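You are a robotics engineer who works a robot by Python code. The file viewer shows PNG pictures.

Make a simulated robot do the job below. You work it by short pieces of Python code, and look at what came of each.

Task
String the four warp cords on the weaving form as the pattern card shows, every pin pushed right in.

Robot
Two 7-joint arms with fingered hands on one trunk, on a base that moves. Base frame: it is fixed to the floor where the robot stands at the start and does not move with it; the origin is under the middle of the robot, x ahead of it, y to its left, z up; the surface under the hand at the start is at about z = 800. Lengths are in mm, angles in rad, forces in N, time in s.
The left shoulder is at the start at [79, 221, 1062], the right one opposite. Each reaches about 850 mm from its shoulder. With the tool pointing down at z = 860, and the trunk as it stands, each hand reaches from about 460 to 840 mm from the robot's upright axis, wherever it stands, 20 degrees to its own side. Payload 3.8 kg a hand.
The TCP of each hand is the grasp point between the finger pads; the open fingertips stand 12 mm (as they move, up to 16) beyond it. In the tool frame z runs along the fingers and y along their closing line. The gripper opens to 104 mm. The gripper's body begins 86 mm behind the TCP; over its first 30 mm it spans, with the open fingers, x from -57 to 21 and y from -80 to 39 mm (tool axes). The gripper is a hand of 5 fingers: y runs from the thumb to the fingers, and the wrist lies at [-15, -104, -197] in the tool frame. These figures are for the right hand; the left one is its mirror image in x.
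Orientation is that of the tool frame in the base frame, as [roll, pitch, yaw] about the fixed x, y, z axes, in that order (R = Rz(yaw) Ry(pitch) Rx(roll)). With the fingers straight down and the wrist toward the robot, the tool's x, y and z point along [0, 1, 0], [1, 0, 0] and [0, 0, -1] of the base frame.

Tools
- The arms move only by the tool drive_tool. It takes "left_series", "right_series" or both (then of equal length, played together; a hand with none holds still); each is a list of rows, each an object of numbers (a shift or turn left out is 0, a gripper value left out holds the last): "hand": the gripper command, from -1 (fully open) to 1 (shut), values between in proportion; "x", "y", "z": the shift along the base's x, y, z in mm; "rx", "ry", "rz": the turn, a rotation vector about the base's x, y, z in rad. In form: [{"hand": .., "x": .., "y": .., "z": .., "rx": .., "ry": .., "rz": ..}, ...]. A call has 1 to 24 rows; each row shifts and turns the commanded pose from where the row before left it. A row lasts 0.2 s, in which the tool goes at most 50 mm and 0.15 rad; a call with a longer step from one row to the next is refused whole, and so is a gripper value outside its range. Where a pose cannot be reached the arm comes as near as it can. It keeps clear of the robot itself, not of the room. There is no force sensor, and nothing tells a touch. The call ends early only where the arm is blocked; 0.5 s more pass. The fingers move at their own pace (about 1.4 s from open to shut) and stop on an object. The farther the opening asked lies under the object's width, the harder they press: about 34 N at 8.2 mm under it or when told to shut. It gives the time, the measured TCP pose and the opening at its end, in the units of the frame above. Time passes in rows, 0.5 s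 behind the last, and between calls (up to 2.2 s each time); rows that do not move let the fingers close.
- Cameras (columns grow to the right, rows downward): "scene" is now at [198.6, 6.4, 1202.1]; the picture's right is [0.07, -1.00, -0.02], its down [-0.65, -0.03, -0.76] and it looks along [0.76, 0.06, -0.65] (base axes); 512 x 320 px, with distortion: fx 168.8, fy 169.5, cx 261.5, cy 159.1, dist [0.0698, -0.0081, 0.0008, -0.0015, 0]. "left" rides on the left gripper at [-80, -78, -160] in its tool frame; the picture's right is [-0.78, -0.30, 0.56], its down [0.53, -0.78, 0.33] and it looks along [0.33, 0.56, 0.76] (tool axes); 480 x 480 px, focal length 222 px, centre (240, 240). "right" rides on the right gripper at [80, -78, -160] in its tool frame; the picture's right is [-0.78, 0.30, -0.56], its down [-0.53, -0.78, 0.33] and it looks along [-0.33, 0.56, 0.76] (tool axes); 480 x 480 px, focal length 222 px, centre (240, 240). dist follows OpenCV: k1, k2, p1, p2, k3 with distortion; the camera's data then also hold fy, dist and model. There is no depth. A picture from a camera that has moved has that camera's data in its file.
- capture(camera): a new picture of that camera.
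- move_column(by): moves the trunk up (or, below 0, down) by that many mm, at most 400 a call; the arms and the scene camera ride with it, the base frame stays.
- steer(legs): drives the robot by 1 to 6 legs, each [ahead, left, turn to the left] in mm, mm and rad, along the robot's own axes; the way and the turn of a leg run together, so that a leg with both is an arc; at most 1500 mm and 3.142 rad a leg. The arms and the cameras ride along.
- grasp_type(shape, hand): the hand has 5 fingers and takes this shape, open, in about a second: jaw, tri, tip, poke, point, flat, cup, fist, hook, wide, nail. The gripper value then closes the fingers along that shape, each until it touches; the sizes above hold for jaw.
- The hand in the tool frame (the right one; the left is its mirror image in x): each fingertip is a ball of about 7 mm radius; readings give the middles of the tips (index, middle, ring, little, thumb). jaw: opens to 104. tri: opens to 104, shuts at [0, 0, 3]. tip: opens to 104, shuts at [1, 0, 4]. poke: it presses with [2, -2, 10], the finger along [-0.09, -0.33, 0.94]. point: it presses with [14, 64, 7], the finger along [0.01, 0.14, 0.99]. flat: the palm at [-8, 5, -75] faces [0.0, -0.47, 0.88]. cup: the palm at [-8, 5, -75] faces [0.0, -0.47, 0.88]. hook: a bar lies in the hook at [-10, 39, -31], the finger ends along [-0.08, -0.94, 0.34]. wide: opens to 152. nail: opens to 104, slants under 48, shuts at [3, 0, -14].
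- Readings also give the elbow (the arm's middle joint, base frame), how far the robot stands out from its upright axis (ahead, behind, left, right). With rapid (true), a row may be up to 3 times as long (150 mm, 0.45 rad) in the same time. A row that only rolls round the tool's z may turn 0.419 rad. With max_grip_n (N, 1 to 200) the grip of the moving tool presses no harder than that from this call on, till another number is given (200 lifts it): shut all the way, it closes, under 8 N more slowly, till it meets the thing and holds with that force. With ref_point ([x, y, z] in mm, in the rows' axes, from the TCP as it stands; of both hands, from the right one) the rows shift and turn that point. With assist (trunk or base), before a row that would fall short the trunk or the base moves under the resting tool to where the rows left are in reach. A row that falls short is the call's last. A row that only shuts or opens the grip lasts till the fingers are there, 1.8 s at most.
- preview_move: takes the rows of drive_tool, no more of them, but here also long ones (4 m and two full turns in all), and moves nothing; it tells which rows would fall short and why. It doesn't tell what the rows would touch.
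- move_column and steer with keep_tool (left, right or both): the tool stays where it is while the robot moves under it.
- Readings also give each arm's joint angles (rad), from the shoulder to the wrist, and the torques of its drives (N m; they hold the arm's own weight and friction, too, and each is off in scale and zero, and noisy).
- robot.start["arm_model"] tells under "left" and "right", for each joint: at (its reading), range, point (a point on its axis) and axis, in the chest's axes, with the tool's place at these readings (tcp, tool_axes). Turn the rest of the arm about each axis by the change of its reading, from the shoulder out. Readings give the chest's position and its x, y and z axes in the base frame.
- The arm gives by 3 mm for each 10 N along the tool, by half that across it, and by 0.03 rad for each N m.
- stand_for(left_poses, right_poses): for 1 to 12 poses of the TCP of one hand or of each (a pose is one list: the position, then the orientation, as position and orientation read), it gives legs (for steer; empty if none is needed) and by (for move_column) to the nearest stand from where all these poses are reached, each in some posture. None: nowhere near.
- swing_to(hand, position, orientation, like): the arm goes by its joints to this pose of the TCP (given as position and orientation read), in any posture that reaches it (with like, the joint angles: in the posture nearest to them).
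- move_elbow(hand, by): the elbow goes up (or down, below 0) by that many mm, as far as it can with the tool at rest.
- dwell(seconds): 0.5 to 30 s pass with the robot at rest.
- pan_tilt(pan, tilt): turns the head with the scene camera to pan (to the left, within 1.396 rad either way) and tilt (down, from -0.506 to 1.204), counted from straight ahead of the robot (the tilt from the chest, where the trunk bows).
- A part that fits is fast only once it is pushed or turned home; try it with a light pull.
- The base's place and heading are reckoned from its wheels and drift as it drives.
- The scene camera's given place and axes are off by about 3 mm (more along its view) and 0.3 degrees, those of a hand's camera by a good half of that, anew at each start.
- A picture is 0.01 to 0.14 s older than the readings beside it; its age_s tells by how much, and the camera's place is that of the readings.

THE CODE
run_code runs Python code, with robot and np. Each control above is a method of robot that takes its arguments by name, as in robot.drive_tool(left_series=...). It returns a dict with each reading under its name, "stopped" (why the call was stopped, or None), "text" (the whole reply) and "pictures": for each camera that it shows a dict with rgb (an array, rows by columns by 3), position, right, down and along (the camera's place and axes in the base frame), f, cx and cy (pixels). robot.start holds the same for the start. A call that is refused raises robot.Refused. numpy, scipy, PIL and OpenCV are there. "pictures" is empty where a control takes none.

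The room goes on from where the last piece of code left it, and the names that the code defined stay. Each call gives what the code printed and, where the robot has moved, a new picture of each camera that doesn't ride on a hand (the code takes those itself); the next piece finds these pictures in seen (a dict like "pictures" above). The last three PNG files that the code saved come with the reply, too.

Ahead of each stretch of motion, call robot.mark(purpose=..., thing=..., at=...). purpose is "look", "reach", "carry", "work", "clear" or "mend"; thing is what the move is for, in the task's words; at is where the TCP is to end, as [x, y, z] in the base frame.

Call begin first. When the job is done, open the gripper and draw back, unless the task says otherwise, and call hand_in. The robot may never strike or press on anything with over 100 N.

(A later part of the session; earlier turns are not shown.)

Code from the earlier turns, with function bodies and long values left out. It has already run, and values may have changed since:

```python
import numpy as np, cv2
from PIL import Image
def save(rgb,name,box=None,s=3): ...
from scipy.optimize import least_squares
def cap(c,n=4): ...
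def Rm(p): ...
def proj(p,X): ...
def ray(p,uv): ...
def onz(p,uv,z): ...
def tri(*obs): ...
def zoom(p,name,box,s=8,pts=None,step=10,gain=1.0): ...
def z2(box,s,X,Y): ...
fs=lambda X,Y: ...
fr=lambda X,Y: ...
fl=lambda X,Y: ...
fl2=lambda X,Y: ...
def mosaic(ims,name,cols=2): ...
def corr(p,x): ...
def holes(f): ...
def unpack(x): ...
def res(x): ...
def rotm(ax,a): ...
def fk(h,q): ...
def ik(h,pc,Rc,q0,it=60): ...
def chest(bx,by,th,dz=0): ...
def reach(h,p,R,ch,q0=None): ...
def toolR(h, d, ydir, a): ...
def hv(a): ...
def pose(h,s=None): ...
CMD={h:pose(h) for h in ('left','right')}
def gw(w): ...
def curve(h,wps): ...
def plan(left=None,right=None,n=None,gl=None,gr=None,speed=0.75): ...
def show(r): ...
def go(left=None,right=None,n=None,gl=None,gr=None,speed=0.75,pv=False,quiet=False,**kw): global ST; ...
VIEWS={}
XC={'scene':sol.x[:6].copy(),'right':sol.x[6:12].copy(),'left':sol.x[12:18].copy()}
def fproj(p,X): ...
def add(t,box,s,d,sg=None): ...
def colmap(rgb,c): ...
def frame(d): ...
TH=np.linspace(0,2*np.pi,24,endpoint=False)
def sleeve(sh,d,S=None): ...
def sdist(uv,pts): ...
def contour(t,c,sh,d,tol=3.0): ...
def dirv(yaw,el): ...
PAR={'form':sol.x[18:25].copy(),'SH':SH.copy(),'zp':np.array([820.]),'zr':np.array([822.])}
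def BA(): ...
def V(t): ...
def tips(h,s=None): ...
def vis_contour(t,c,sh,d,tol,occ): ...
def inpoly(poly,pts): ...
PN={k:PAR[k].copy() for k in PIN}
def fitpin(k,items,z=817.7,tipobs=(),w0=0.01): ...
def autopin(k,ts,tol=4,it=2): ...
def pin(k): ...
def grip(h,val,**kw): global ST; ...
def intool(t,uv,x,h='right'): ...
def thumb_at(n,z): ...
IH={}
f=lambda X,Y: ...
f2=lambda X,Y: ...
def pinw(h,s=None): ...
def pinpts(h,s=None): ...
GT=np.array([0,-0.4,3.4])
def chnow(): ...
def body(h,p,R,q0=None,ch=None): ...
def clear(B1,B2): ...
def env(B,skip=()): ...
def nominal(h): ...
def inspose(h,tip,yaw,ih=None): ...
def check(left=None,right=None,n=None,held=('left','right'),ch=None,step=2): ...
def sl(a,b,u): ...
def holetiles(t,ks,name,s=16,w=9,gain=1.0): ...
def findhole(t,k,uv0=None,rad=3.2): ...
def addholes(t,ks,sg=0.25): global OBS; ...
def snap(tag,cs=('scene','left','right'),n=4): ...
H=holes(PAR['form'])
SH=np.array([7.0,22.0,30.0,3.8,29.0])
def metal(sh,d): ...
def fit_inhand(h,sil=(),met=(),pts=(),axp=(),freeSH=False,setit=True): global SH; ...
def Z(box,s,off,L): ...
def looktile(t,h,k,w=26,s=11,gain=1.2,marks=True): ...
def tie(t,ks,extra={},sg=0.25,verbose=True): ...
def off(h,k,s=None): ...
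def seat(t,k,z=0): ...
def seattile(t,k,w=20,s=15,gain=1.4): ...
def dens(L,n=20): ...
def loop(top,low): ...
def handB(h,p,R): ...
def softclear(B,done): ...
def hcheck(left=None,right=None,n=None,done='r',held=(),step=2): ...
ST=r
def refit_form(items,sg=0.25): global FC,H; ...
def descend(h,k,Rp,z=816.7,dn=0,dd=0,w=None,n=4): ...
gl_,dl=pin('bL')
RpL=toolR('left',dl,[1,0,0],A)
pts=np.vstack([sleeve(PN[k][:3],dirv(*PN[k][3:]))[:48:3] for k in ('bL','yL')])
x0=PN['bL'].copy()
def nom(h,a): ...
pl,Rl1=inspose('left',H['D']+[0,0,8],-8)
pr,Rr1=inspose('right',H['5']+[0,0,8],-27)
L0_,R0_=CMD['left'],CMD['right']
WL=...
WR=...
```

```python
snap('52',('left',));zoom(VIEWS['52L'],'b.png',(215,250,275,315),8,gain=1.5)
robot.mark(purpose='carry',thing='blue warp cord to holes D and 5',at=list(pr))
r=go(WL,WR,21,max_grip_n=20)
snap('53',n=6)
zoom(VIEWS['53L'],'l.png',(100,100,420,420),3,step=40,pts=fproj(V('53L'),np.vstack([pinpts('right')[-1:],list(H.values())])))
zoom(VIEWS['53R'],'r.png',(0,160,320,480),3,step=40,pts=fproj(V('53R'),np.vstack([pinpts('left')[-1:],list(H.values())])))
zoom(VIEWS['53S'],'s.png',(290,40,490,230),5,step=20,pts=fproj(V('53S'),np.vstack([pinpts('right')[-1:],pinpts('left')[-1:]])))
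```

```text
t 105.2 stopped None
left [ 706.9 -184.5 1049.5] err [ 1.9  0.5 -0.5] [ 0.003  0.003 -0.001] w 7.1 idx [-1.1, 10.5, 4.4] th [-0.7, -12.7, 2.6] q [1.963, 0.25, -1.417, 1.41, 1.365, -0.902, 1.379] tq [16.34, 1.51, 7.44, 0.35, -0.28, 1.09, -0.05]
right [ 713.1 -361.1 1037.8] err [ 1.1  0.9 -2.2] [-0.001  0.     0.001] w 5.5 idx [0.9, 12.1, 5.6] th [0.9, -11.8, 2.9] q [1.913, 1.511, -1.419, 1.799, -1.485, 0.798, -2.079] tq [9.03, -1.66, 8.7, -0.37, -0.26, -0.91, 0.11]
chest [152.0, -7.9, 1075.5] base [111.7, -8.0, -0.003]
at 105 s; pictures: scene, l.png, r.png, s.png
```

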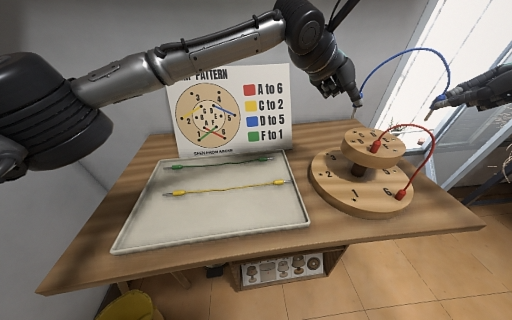

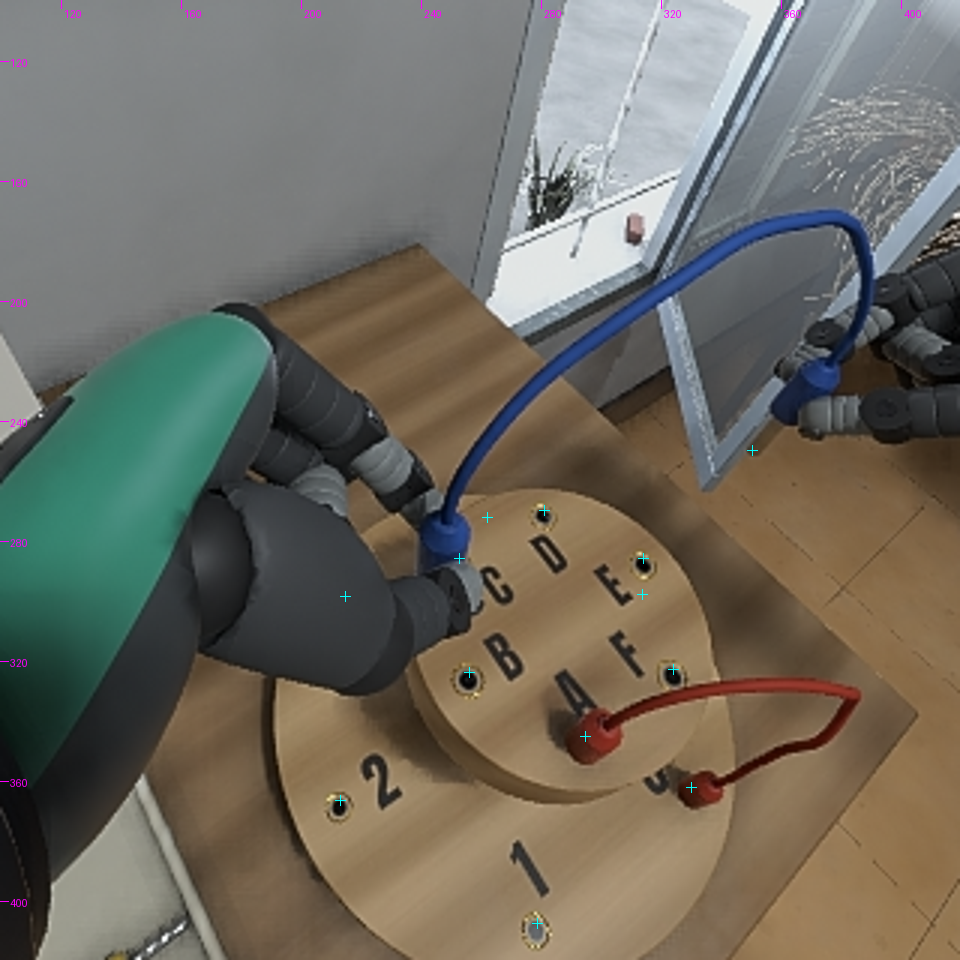

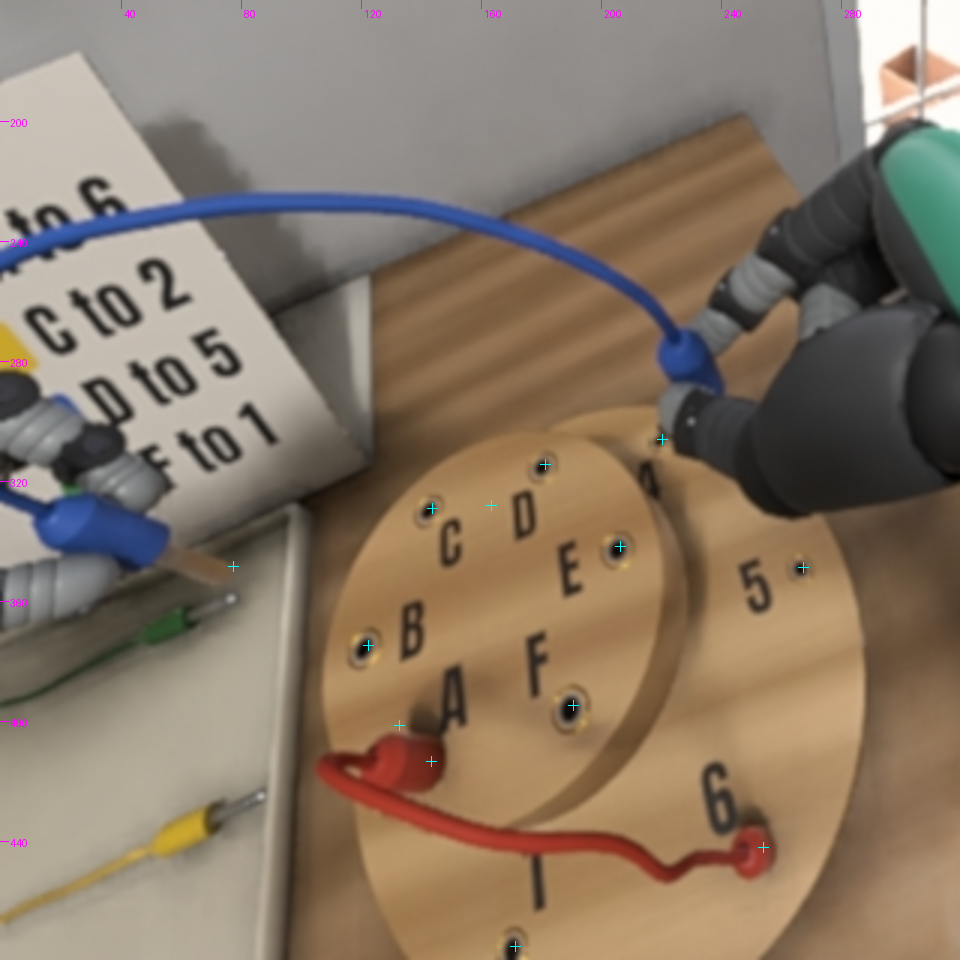

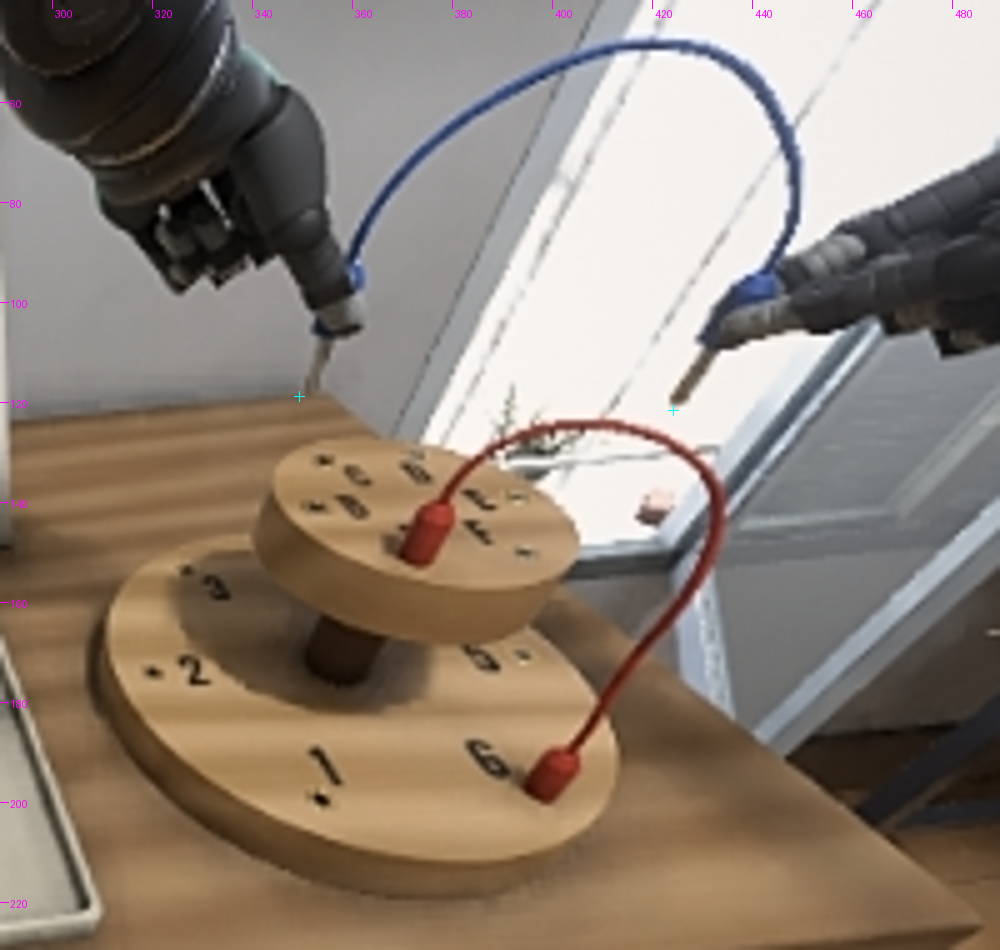

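```python
refit_form([('53L','BDEF12'),('53R','BCDEF15'),('53S','BC12F')],0.3)
print(PAR['v53L'],PAR['v53R'],PAR['v53S'])
def pintile(t,h,w,s,gain=1.3,c=0):
    sh,d=pinw(h,VIEWS[t]['state']);u=fproj(V(t),sh+d*c)[0];b=(int(u[0]-w),int(u[1]-w));BOX[t+h[0]]=(b,s)
    return zoom(VIEWS[t],None,(b[0],b[1],b[0]+2*w,b[1]+2*w),s,gain=gain)
BOX={}
def sheet(tag,h,name,wo=33,so=9):
    o='R' if h=='left' else 'L';me=h[0].upper()
    ims=[pintile(tag+o,h,wo,so),pintile(tag+'S',h,15,20,1.1),pintile(tag+me,h,15,20,c=-14)]
    M=Image.new('RGB',(1800,600))
    for i,im in enumerate(ims):M.paste(im,(600*i,0))
    M.save(name)
def ZZ(t,h,L):
    b,s=BOX[t+h[0]];i=1 if t[-1]=='S' else (2 if t[-1]==h[0].upper() else 0)
    return Z(b,s,(600*i,0),L)
sheet('53','left','l.png',37,8);sheet('53','right','r.png',25,12)
```

```text
Traceback (most recent call last):
  File "code78", line 2, in <module>
    refit_form([('53L','BDEF12'),('53R','BCDEF15'),('53S','BC12F')],0.3)
    ~~~~~~~~~~^^^^^^^^^^^^^^^^^^^^^^^^^^^^^^^^^^^^^^^^^^^^^^^^^^^^^^^^^^
  File "code71", line 11, in refit_form
    s=least_squares(f,np.zeros(3+6*len(ts)),x_scale='jac',loss='soft_l1');PAR['form'][:3]+=s.x[:3];H=holes(PAR['form']);FC=PAR['form'][:2].copy()
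  File "code71", line 10, in f
    return np.concatenate([(fproj(C[t],Hh[k])[0]-uv)/sg for t,k,uv in ob]+[x[3:]/np.tile([.7,.7,.7,.0015,.0015,.0015],len(ts)),x[:3]/[3,3,.01]])
                            ~~~~~~~~~~~~~~~~~~~~^~~
TypeError: unsupported operand type(s) for -: 'float' and 'NoneType'
at 105 s; pictures: none, as the robot has not moved
```

```python
refit_form([('53L','BDEF12'),('53R','BCDEF5'),('53S','BC12F')],0.3)
print(PAR['v53L'],PAR['v53R'],PAR['v53S'])
def pintile(t,h,w,s,gain=1.3,c=0):
    sh,d=pinw(h,VIEWS[t]['state']);u=fproj(V(t),sh+d*c)[0];b=(int(u[0]-w),int(u[1]-w));BOX[t+h[0]]=(b,s)
    return zoom(VIEWS[t],None,(b[0],b[1],b[0]+2*w,b[1]+2*w),s,gain=gain)
BOX={}
def sheet(tag,h,name,wo=33,so=9,gain=1.3):
    o='R' if h=='left' else 'L';me=h[0].upper()
    ims=[pintile(tag+o,h,wo,so,gain),pintile(tag+'S',h,15,20,1.1),pintile(tag+me,h,15,20,gain,c=-14)]
    M=Image.new('RGB',(1800,600))
    for i,im in enumerate(ims):M.paste(im,(600*i,0))
    M.save(name)
def ZZ(t,h,L):
    b,s=BOX[t+h[0]];i=1 if t[-1]=='S' else (2 if t[-1]==h[0].upper() else 0)
    return Z(b,s,(600*i,0),L)
sheet('53','left','l.png',37,8);sheet('53','right','r.png',25,12)
```

```text
form shift [-1.022  1.181  0.001] res [-0.2 -0.   0.2 -0.1 -0.1 -0.6  0.  -0.4  0.2  0.7 -0.1 -0.  -0.1 -0.1 -0.1 -0.1  0.1 -0.1 -0.2  0.2  0.  -0.1  0.5  0.3 -0.6  0.7 -0.3 -0.1  0.   0.3 -0.2
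 -0.   0.6 -0.3]
[ 0.042 -1.547 -0.181  0.     0.    -0.   ] [ 0.179  0.012 -0.145 -0.     0.001  0.   ] [-0.311  0.296  0.011 -0.001 -0.001  0.   ]
at 105 s; pictures: l.png, r.png
```

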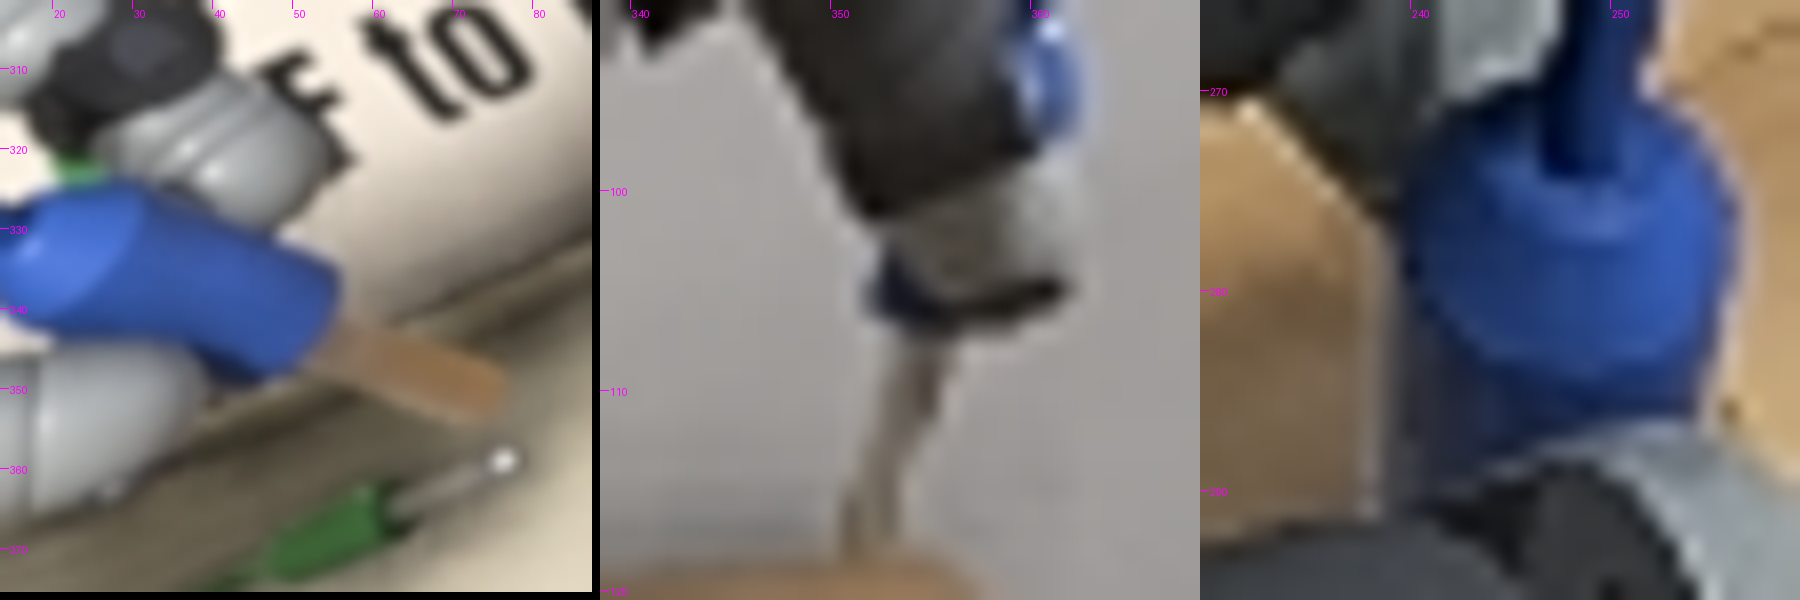

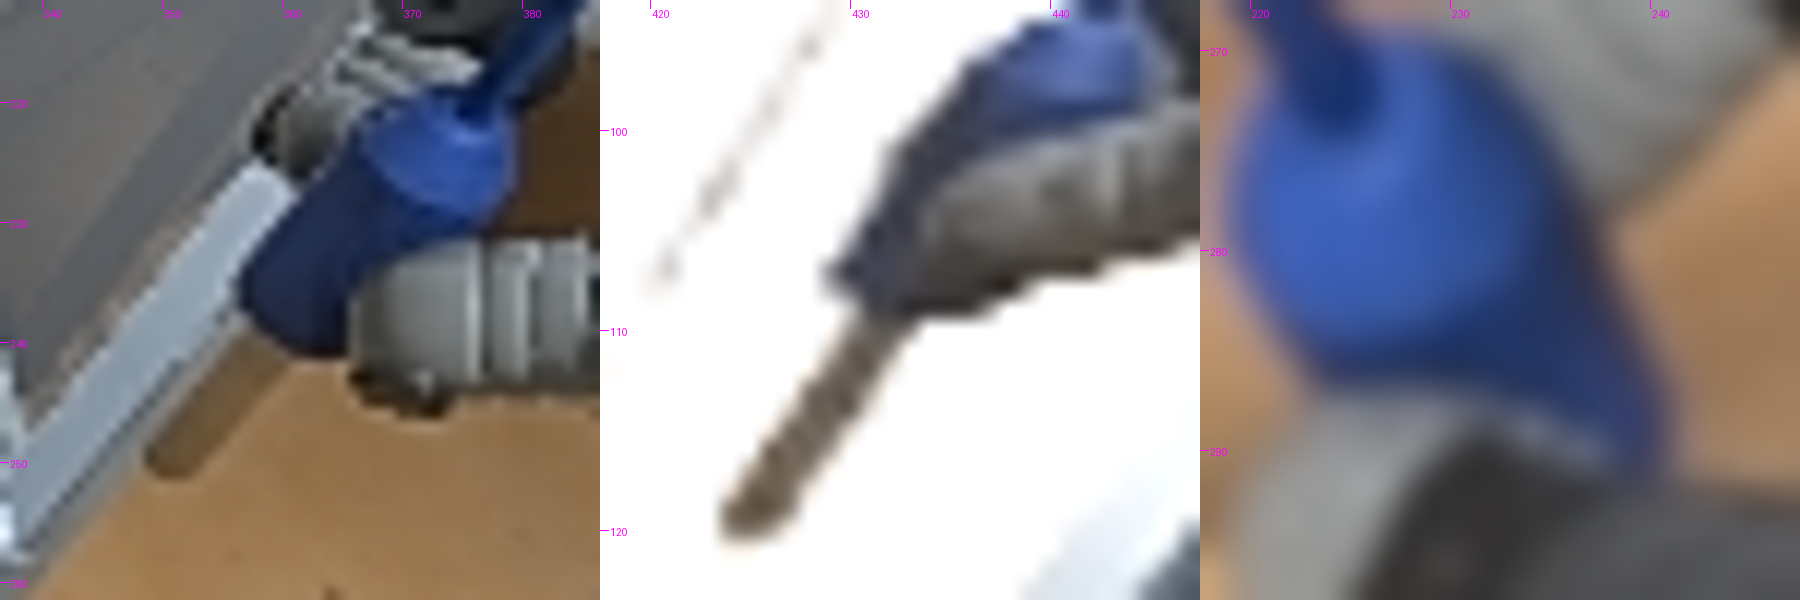

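```python
h='left'
aL=dict(sil=[('53R',ZZ('53R',h,[(60,192),(125,180),(200,208),(280,237),(338,272),(330,330),(295,372),(240,382),(40,335),(5,305)])),('53L',ZZ('53L',h,[(1420,140),(1470,100),(1690,125),(1738,220),(1720,330),(1702,410),(1392,250),(1378,400),(1375,490)]))],
 met=[('53R',ZZ('53R',h,[(350,318),(420,343),(490,368),(508,392),(490,420),(440,422),(380,398),(315,372)]))],
 axp=[('53S',uv,0.35) for uv in ZZ('53S',h,[(922,350),(898,440),(868,540)])])
fit_inhand(h,**aL)
h='right'
aR=dict(sil=[('53L',ZZ('53L',h,[(240,285),(250,325),(290,352),(335,357),(305,200),(385,100),(420,88),(515,150),(500,205)])),('53R',ZZ('53R',h,[(1225,200),(1255,110),(1250,290),(1300,375),(1460,42),(1530,100),(1600,230),(1650,350),(1678,420)]))],
 met=[('53L',ZZ('53L',h,[(145,452),(160,475),(190,477),(240,420),(290,362),(240,325),(190,388)]))],
 pts=[('53S',29.3,ZZ('53S',h,[(738,535)])[0],0.4)],axp=[('53S',uv,0.3) for uv in ZZ('53S',h,[(885,330),(815,430)])])
fit_inhand(h,**aR)
def tohover(h,k,yaw,z=8):
    p,R=inspose(h,H[k]+[0,0,z],yaw);e=pose(h)[0]-CMD[h][0];e[2]=0;return p-e,R
pl,Rl1=tohover('left','D',-8);pr,Rr1=tohover('right','5',-27)
WL=[(pl*0.8+CMD['left'][0]*0.2+[0,0,8],sl(CMD['left'][1],Rl1,0.85)),(pl,Rl1)]
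WR=[(pr*0.5+CMD['right'][0]*0.5+[0,-5,0],sl(CMD['right'][1],Rr1,0.85)),(pr,Rr1)]
hcheck(WL,WR,8,held=('left','right'));go(WL,WR,8,pv=True)
```

```text
left sh [ 7.4 -3.2 13.1] tip [26.  -4.5 36.3] sd [0.5 0.4 0.3] a,b [51.1 -2.5] grip at 12.8 off [ 0.3 -1.6 -0.3] SH [ 6.9 23.2 30.8  4.  29.7] 
 res [-0.8  1.6  0.7  1.3 -0.8 -0.4 -0.1 -2.5  1.   0.1  0.1 -0.8 -0.4  0.7  1.   0.8  0.6  0.8  1.2  1.   1.2  1.5  0.1  0.6  2.7  1.9  1.1 -0.2  0.2  0.1 -1.6
  0.1  0. ]
right sh [-7.2 -1.4 12.5] tip [-29.7  -1.7  31.9] sd [0.5 0.6 0.3] a,b [40.9 -0.5] grip at 11.5 off [ 0.6 -1.5  0.7] SH [ 6.9 23.2 30.8  4.  29.7] 
 res [-0.5  0.6  0.4 -0.3 -0.7  0.7  0.1  0.2  0.6  1.  -0.4  0.4  0.4  0.6 -0.2  0.2 -0.1  0.1  0.9 -0.1  0.5  0.3  0.1  1.7  1.3 -0.  -0.2  0.9  0.8 -1.4  0.3
  0.4]
 0 | l [ 707. -191. 1049.] m0.59 (52, 'pin', 'top') (65, 'pin', 'r') | r [ 712. -363. 1031.] m0.71 (53, 'pin', 'top') (81, 'thumb', 'r') (149, 'itip', 'ttip') span 167
 2 | l [ 718. -218. 1041.] m0.49 (44, 'pin', 'top') (61, 'ttip', 'r') | r [ 709. -368.  989.] m0.68 (42, 'pin', 'top') (71, 'thumb2', 'r') (130, 'pin', 'ttip') span 152
 4 | l [ 730. -246. 1026.] m0.39 (29, 'pin', 'top') (56, 'thumb', 'r') | r [ 707. -369.  940.] m0.66 (34, 'ttip', 'top') (65, 'thbase', 'r') (115, 'pin', 'ttip') span 145
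 6 | l [ 738. -267. 1009.] m0.30 (12, 'pin', 'top') (54, 'thumb2', 'r') | r [ 705. -367.  897.] m0.66 (16, 'pin', 'low') (64, 'thbase', 'r') (112, 'pin', 'ttip') span 147
 7 | l [ 740. -271. 1004.] m0.29 (7, 'pin', 'top') (53, 'thbase', 'r') | r [ 704. -366.  888.] m0.67 (8, 'pin', 'low') (63, 'thbase', 'r') (111, 'pin', 'ttip') span 148
8 rows every row is in reach
left fingertips at the last pose, as now bent (base frame): [[752.0, -276.0, 1001.0], [743.0, -228.0, 1044.0], [744.0, -210.0, 1039.0], [745.0, -197.0, 1035.0], [728.0, -272.0, 1001.0]]
right fingertips at the last pose, as now bent (base frame): [[719.0, -368.0, 886.0], [681.0, -409.0, 921.0], [672.0, -424.0, 912.0], [665.0, -433.0, 906.0], [697.0, -358.0, 887.0]]
at 105 s; pictures: scene
```

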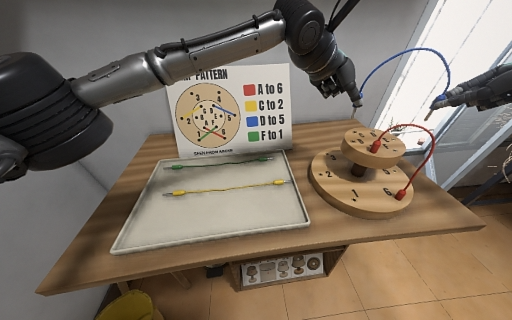

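```python
r=go(WL,WR,8)
snap('54',n=6)
zoom(VIEWS['54L'],'l.png',(160,180,400,400),4,step=40,pts=fproj(V('54L'),list(H.values())))
zoom(VIEWS['54R'],'r.png',(0,100,320,400),3,step=40,pts=fproj(V('54R'),list(H.values())))
mosaic([looktile('54R','left','D',30,10),looktile('54S','left','D',15,20),looktile('54L','right','5',20,15),looktile('54S','right','5',15,20)],'a.png')
```

```text
t 108.0 stopped None
left [ 741.2 -268.9 1003.5] err [ 1.5  1.9 -0.6] [ 0.001 -0.001  0.002] w 7.5 idx [-0.8, 11.2, 5.0] th [-0.7, -12.7, 2.6] q [1.95, -0.093, -1.531, 0.993, 1.349, -0.784, 1.3] tq [17.85, 1.87, 6.46, 0.24, -0.25, 0.94, -0.07]
right [ 706.2 -366.9  887.7] err [ 2.  -0.7 -0.5] [ 0.001 -0.002  0.   ] w 5.5 idx [0.9, 12.1, 5.6] th [0.9, -11.8, 2.9] q [1.644, 1.562, -1.583, 1.836, -1.534, 0.375, -2.154] tq [8.04, 2.17, 8.67, -0.4, -0.17, -0.98, 0.08]
chest [150.9, -7.9, 1076.4] base [111.7, -8.0, -0.003]
54R left D box (38, 189) s 10
54S left D box (360, 110) s 20
54L right 5 box (287, 306) s 15
54S right 5 box (381, 151) s 20
at 108 s; pictures: scene, l.png, r.png, a.png
```

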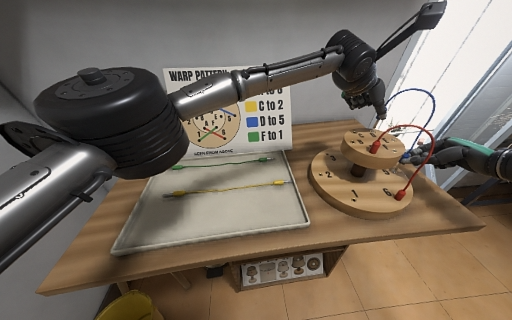

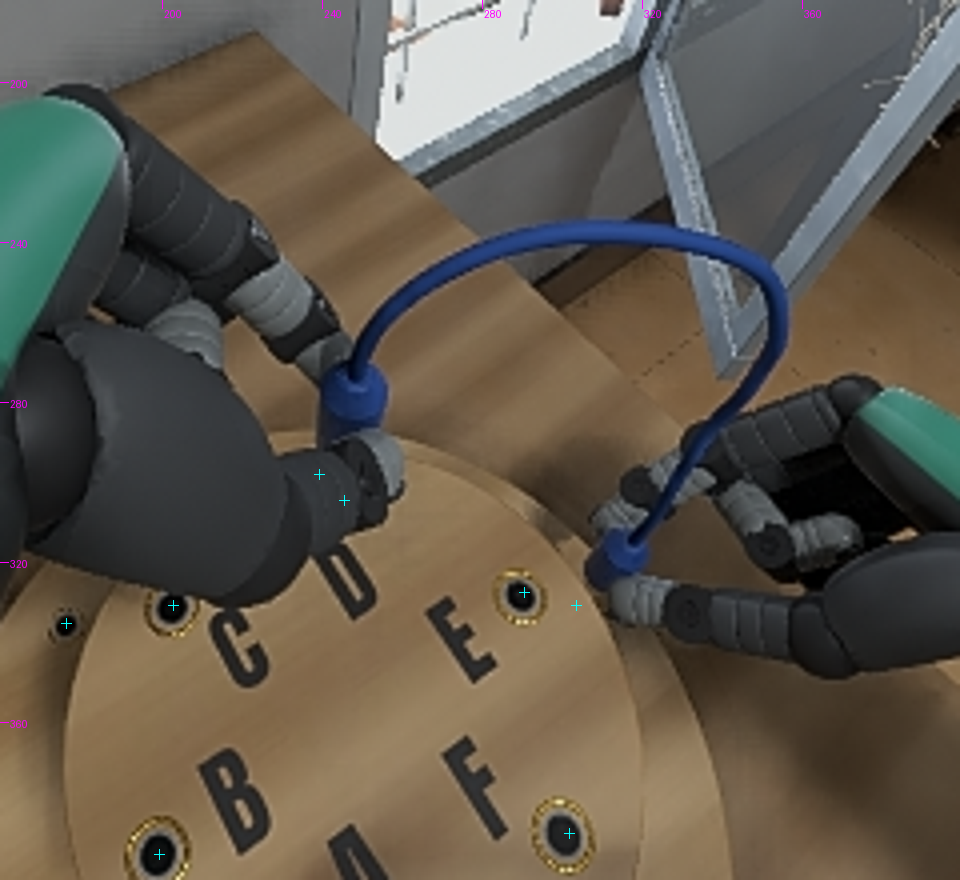

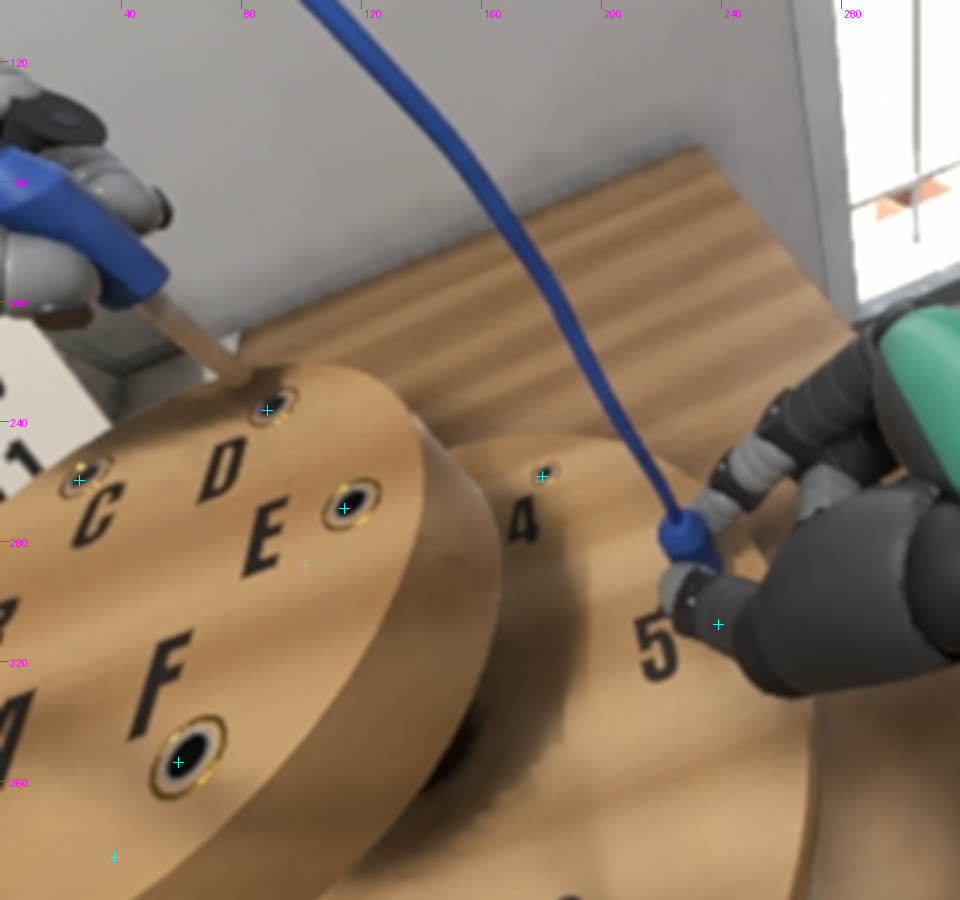

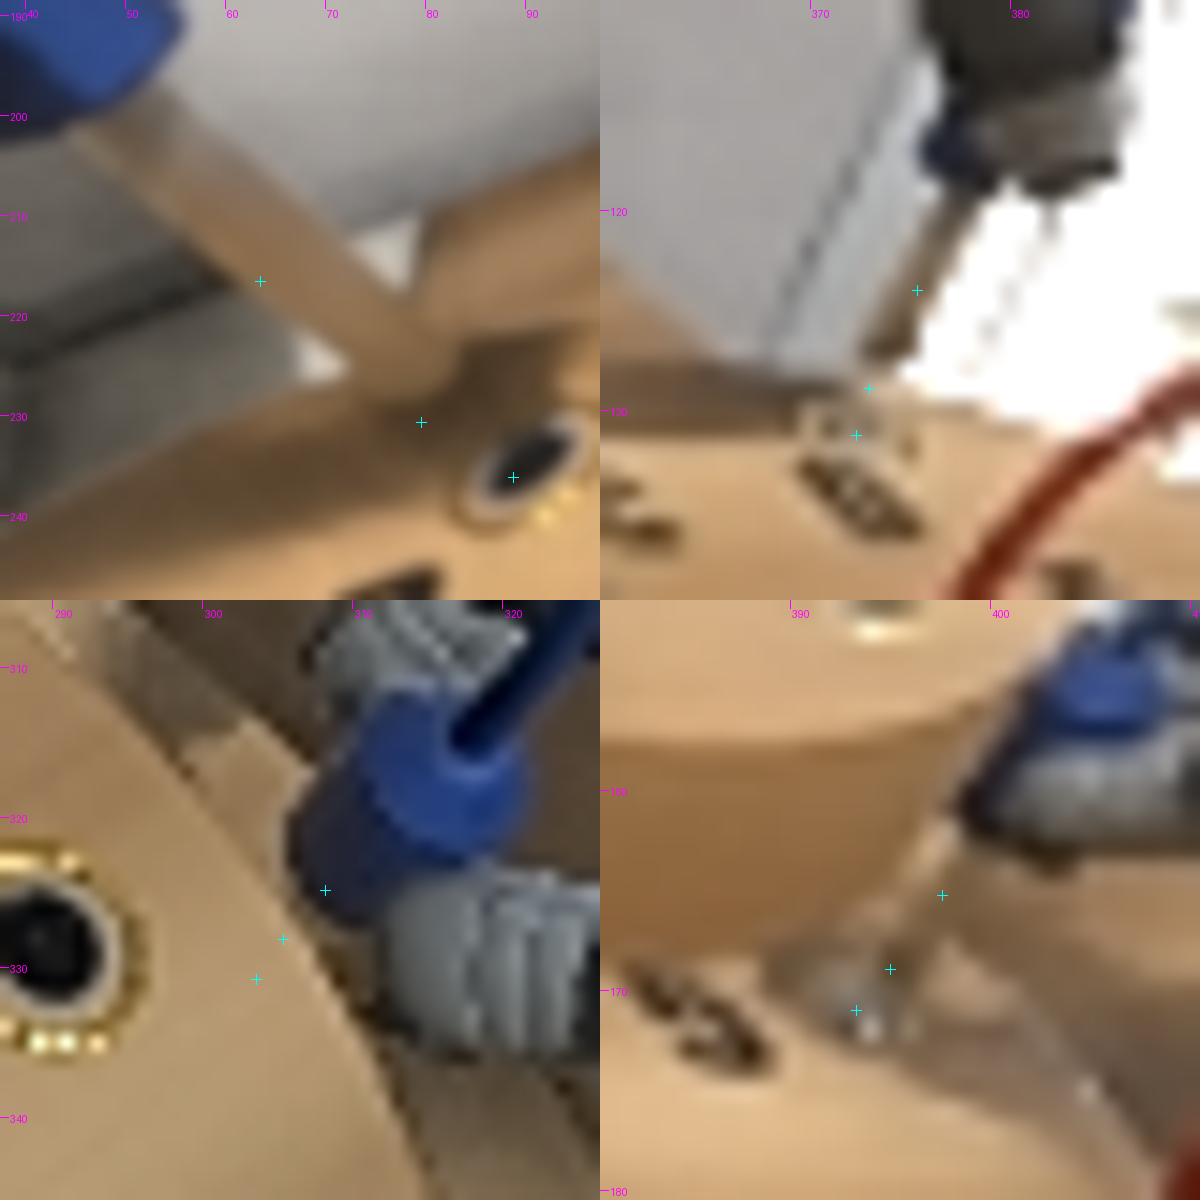

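```python
def tpose(h,tag):
    t=tag+h[0].upper();P_,R_=pose(h,VIEWS[t]['state']);c0=corr(VIEWS[t],XC[h]);c1=V(t);Rd=Rm(c1)@Rm(c0).T
    return c1['position']+Rd@(P_-c0['position']),Rd@R_
def fit_inhand(h,sil=(),met=(),pts=(),axp=(),setit=True):
    sg=-1 if h=='right' else 1
    ti=np.array(ST[h+'_fingertips'])[[0,4]];mid=ti.mean(0);yv=(ti[0]-ti[1])/np.linalg.norm(ti[0]-ti[1])
    ts={a[0] for L in (sil,met,pts,axp) for a in L};TP={t:tpose(h,t[:-1]) for t in ts};CV={t:V(t) for t in ts}
    def un(x):
        d=np.array([sg*np.cos(x[3])*np.cos(x[4]),np.sin(x[4]),np.sin(x[3])*np.cos(x[4])]);return x[:3],d
    def W(t,x):
        sh,d=un(x);P_,R_=TP[t];return CV[t],P_+R_@sh,R_@d
    def f(x):
        sh,d=un(x);r=[]
        for t,q in sil:c,s_,d_=W(t,x);r.append(sdist(fproj(c,sleeve(s_,d_)),np.array(q))/0.6)
        for t,q in met:c,s_,d_=W(t,x);r.append(sdist(fproj(c,metal(s_,d_)),np.array(q))/0.5)
        for t,s,uv,sig in pts:c,s_,d_=W(t,x);r.append((fproj(c,s_+d_*s)[0]-uv)/sig)
        for t,uv,sig in axp:
            c,s_,d_=W(t,x);a,b=fproj(c,[s_,s_+d_*25]);e=(b-a)/np.linalg.norm(b-a);r.append([((uv-a)@[e[1],-e[0]])/sig])
        off_=sh+d*((mid-sh)@d)-mid
        r.append([off_@yv/1.0,off_@np.cross(yv,d)/3,(d@yv)/0.15])
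        return np.concatenate(r)
    s=least_squares(f,np.array([sg*10,0,12,0.7,0.]),x_scale=[1,1,1,.03,.03],loss='soft_l1');sh,d=un(s.x)
    if setit:IH[h]=(sh,d)
    print(h,'sh',sh.round(1),'tip',(sh+d*SH[4]).round(1),'a,b',np.degrees(s.x[3:5]).round(1),'grip at',((sh-mid)@d).round(1),'off',(sh+d*((mid-sh)@d)-mid).round(1),'\n res',s.fun.round(1))
def toff(h,k,tag):
    P_,R_=tpose(h,tag);sh,d=IH[h];s_=P_+R_@sh;d_=R_@d;tip=s_+d_*SH[4]
    print(h,k,'tied tip-hole',(tip-H[k]).round(1),'shoulder-hole',(s_-H[k]).round(1),'tilt',np.degrees(d_[:2]).round(1),'tied-read',(P_-pose(h,VIEWS[tag+h[0].upper()]['state'])[0]).round(1));return tip-H[k]
def findhole(t,k,uv0=None,rad=3.2):
    p=V(t);uv=fproj(p,H[k])[0] if uv0 is None else np.array(uv0,float)
    ring=fproj(p,H[k]+rad*np.stack([np.cos(TH),np.sin(TH),0*TH],1))-fproj(p,H[k])[0];Cv=np.cov(ring.T)*2+np.eye(2)*0.8;Ci=np.linalg.inv(Cv)
    g_=p['rgb'][...,0]*0.6+p['rgb'][...,1]*0.4;w_=int(max(8,np.abs(ring).max()*2.3))
    for it in range(10):
        x0,y0=np.round(uv).astype(int)-w_;ys,xs=np.mgrid[y0:y0+2*w_+1,x0:x0+2*w_+1]
        if x0<0 or y0<0 or ys.max()>=g_.shape[0] or xs.max()>=g_.shape[1]:return None
        dd=np.stack([xs-uv[0],ys-uv[1]],-1);m=np.einsum('...i,ij,...j',dd,Ci,dd);I=g_[ys,xs]
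        bg=np.median(I[(m>1.5)&(m<5)]);lo=I[m<2].min()
        w=np.clip((bg*0.7+lo*0.3)-I,0,None)*np.clip(2.2-m,0,1)
        if w.sum()==0:return None
        uv=np.array([(w*xs).sum(),(w*ys).sum()])/w.sum()
    return uv
tie('54L','BCEF3');tie('54R','CDEF4');tie('54S','BC12F',sg=0.3)
fit_inhand('left',**aL);toff('left','D','54');fit_inhand('right',**aR);toff('right','5','54')
aL2=dict(sil=[('54R',Z((38,189),10,(0,0),[(186,25),(160,70),(100,115),(40,137)]))]+aL['sil'][1:],met=[('54R',Z((38,189),10,(0,0),[(75,147),(230,282),(295,335),(350,372),(400,395),(440,392),(462,360),(400,290),(350,243),(260,170),(170,92)]))],
 axp=[('54S',uv,0.3) for uv in Z((360,110),20,(600,0),[(955,210),(890,340)])])
fit_inhand('left',**aL2);oL=toff('left','D','54')
```

```text
54L [ 0.527 -1.082 -1.671  0.001 -0.    -0.001] {'B': [-0.0, 0.1], 'C': [-0.1, 0.2], 'E': [0.1, -0.2], 'F': [0.1, -0.1], '3': [-0.1, -0.1]}
54R [-1.222  0.698 -0.084 -0.002  0.    -0.   ] {'C': [-0.2, 0.0], 'D': [0.3, 0.5], 'E': [-0.1, -0.0], 'F': [-0.1, -0.1], '4': [0.1, -0.0]}
54S [-0.299  0.209  0.085 -0.001 -0.001 -0.   ] {'B': [-0.2, -0.0], 'C': [0.1, 0.0], '1': [0.1, 0.2], '2': [-0.0, 0.1], 'F': [-0.1, -0.1]}
left sh [ 8.1 -4.3 13.5] tip [26.6 -5.8 36.7] a,b [51.3 -2.9] grip at 13.3 off [ 0.5 -2.8 -0.6] 
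 res [-1.7  0.7  0.2  0.8 -0.9  0.2  0.5 -2.1  1.6  0.4  1.1  0.7  1.1  1.2  0.7  0.4  0.6  0.9  0.9  0.7  1.2  1.6  0.5  0.8  2.6  2.   1.3 -0.3 -0.  -0.1 -2.9
  0.2  0.2]
left D tied tip-hole [-1.7  1.4  8.7] shoulder-hole [-1.5  1.4 38.5] tilt [-0.4 -0.1] tied-read [-0.2 -0.4  2.1]
right sh [-7.2 -1.2 12.7] tip [-29.7  -1.4  32.2] a,b [41.  -0.4] grip at 11.7 off [ 0.7 -1.3  0.8] 
 res [-0.5  0.6  0.3 -0.3 -0.7  0.8  0.2  0.2  0.6  0.9 -0.5  0.5  0.5  0.5 -0.2  0.3 -0.1  0.2  0.8 -0.1  0.6  0.3  0.2  1.7  1.2 -0.  -0.1  0.7  0.6 -1.2  0.4
  0.4]
right 5 tied tip-hole [ 0.4 -0.   7. ] shoulder-hole [ 0.4 -0.1 36.8] tilt [0.1 0.1] tied-read [-0.7  1.4 -0.3]
left sh [ 7.9 -2.6 13.7] tip [26.7 -3.4 36.7] a,b [50.7 -1.5] grip at 13.2 off [ 0.3 -1.5 -0.3] 
 res [-0.2 -0.2 -0.3 -1.2  0.2 -0.7 -0.2  0.8  1.2  1.2  0.5  0.4  1.   2.8  3.3  2.9  1.4  0.5  0.5  3.3  2.4  2.7  1.6  1.2 -1.2 -1.  -1.5  0.1  0.3]
left D tied tip-hole [0.6 1.1 8.8] shoulder-hole [ 0.1  0.9 38.5] tilt [1.  0.3] tied-read [-0.2 -0.4  2.1]
at 108 s; pictures: none, as the robot has not moved
```

```python
RP=2.95;fit_inhand('left',**aL2);oL=toff('left','D','54')
robot.mark(purpose='carry',thing='blue warp cord pin into hole D',at=list(CMD['left'][0]+[0,0,-38]))
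p0=CMD['left'][0].copy();Rl1=CMD['left'][1]
r=go(left=[(p0+[0,-0.7,-4],Rl1),(p0+[0,-0.7,-20],Rl1)],n=6,max_grip_n=25)
snap('55',n=4);tie('55R','CEF4');tie('55L','BEF');toff('left','D','55')
mosaic([looktile('55R','left','D',30,10),looktile('55S','left','D',15,20),zoom(VIEWS['54L'],None,(230,265,265,302),16,gain=1.3),zoom(VIEWS['55L'],None,(230,265,265,302),16,gain=1.3)],'a.png')
```

```text
left sh [ 7.9 -2.7 13.6] tip [26.7 -3.3 36.7] a,b [50.9 -1.2] grip at 13.1 off [ 0.4 -1.7 -0.3] 
 res [ 0.1 -0.1 -0.4 -1.4  0.3 -0.4  0.1  0.9  1.1  1.1  0.5  0.4  0.9  1.   1.8  1.6  0.2  0.   0.5  2.6  1.   1.3  0.3  0.  -1.1 -0.9 -1.7  0.1  0.4]
left D tied tip-hole [0.7 1.1 8.8] shoulder-hole [ 0.   1.  38.5] tilt [1.4 0.1] tied-read [-0.2 -0.4  2.1]
t 109.4 stopped None
left [ 740.6 -271.6  984.9] err [ 0.9 -0.1  0.8] [ 0.001 -0.001  0.002] w 7.9 idx [-1.1, 11.0, 3.6] th [-0.7, -12.7, 2.6] q [1.92, -0.093, -1.546, 1.005, 1.312, -0.759, 1.325] tq [16.63, 1.34, 5.88, 0.05, -0.14, 0.87, -0.13]
right [ 706.2 -366.9  887.8] err [ 2.  -0.7 -0.4] [ 0.001 -0.002  0.   ] w 5.5 idx [0.9, 12.1, 5.6] th [0.9, -11.8, 2.9] q [1.644, 1.562, -1.583, 1.836, -1.534, 0.375, -2.154] tq [7.83, 1.67, 8.67, -0.35, -0.14, -0.98, 0.08]
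chest [150.9, -7.9, 1076.5] base [111.7, -8.0, -0.003]
55R [-0.994  0.52  -0.201 -0.002 -0.001 -0.001] {'C': [-0.2, 0.2], 'E': [-0.0, 0.1], 'F': [0.0, -0.2], '4': [0.2, 0.1]}
55L [ 0.38  -0.321 -0.644  0.     0.    -0.001] {'B': [-0.1, 0.1], 'E': [0.0, -0.1], 'F': [0.1, -0.0]}
left D tied tip-hole [ -0.   -1.5 -11.2] shoulder-hole [-0.7 -1.6 18.6] tilt [1.3 0.1] tied-read [-0.3 -0.3  0.7]
55R left D box (52, 197) s 10
55S left D box (359, 113) s 20
at 109 s; pictures: scene, a.png
```

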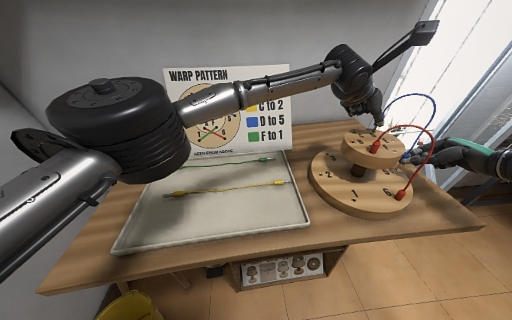

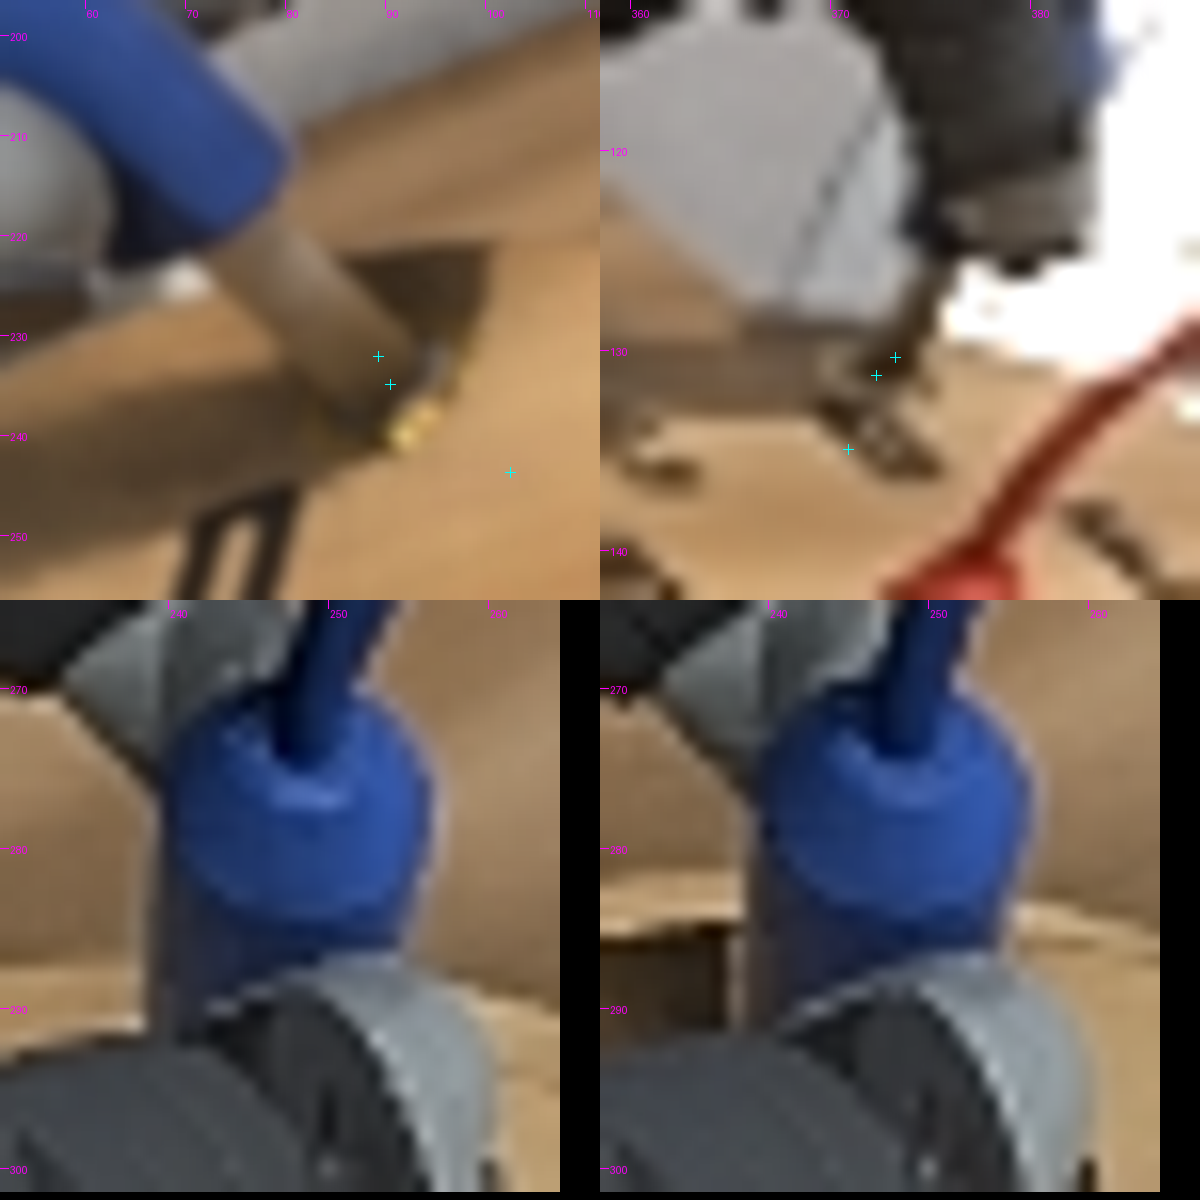

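```python
robot.mark(purpose='work',thing='blue pin: push home in hole D',at=list(CMD['left'][0]+[0,1,-19]))
r=go(left=[(CMD['left'][0]+[0.3,1.0,-28.8],Rl1)],n=8,max_grip_n=30)
snap('56',n=4);tie('56R','CEF4');tie('56L','BEF');toff('left','D','56')
mosaic([seattile('56R','D',30,10),zoom(VIEWS['56L'],None,(230,265,265,302),16,gain=1.3)],'a.png')
```

```text
t 111.3 stopped None
left [ 741.1 -270.7  962.1] err [ 1.1 -0.2  6.8] [-0.01  -0.011  0.003] w 6.3 idx [-1.1, 11.0, 3.6] th [-1.9, -10.8, 2.7] q [1.876, -0.077, -1.566, 1.033, 1.257, -0.716, 1.361] tq [8.9, 1.21, 0.43, 0.93, 0.2, -1.92, -0.56]
right [ 704.9 -366.   888.4] err [0.7 0.2 0.2] [ 0.001 -0.002  0.   ] w 5.3 idx [0.9, 12.1, 5.6] th [0.9, -11.8, 2.9] q [1.644, 1.562, -1.583, 1.836, -1.534, 0.374, -2.154] tq [7.71, 1.78, 8.62, -0.37, -0.12, -1.0, 0.04]
chest [149.4, -7.8, 1076.4] base [111.8, -8.0, -0.003]
56R [-1.353  1.084  0.906 -0.001  0.001  0.   ] {'C': [0.2, -0.0], 'E': [-0.2, 0.1], 'F': [-0.0, -0.0], '4': [-0.0, 0.1]}
56L [ 0.799 -1.229 -0.802  0.     0.    -0.001] {'B': [-0.1, 0.1], 'E': [0.0, -0.1], 'F': [0.1, -0.1]}
left D tied tip-hole [  1.4  -1.8 -33.2] shoulder-hole [ 0.4 -1.6 -3.5] tilt [ 1.9 -0.5] tied-read [ 0.1 -1.   1.5]
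at 111 s; pictures: scene, a.png
```

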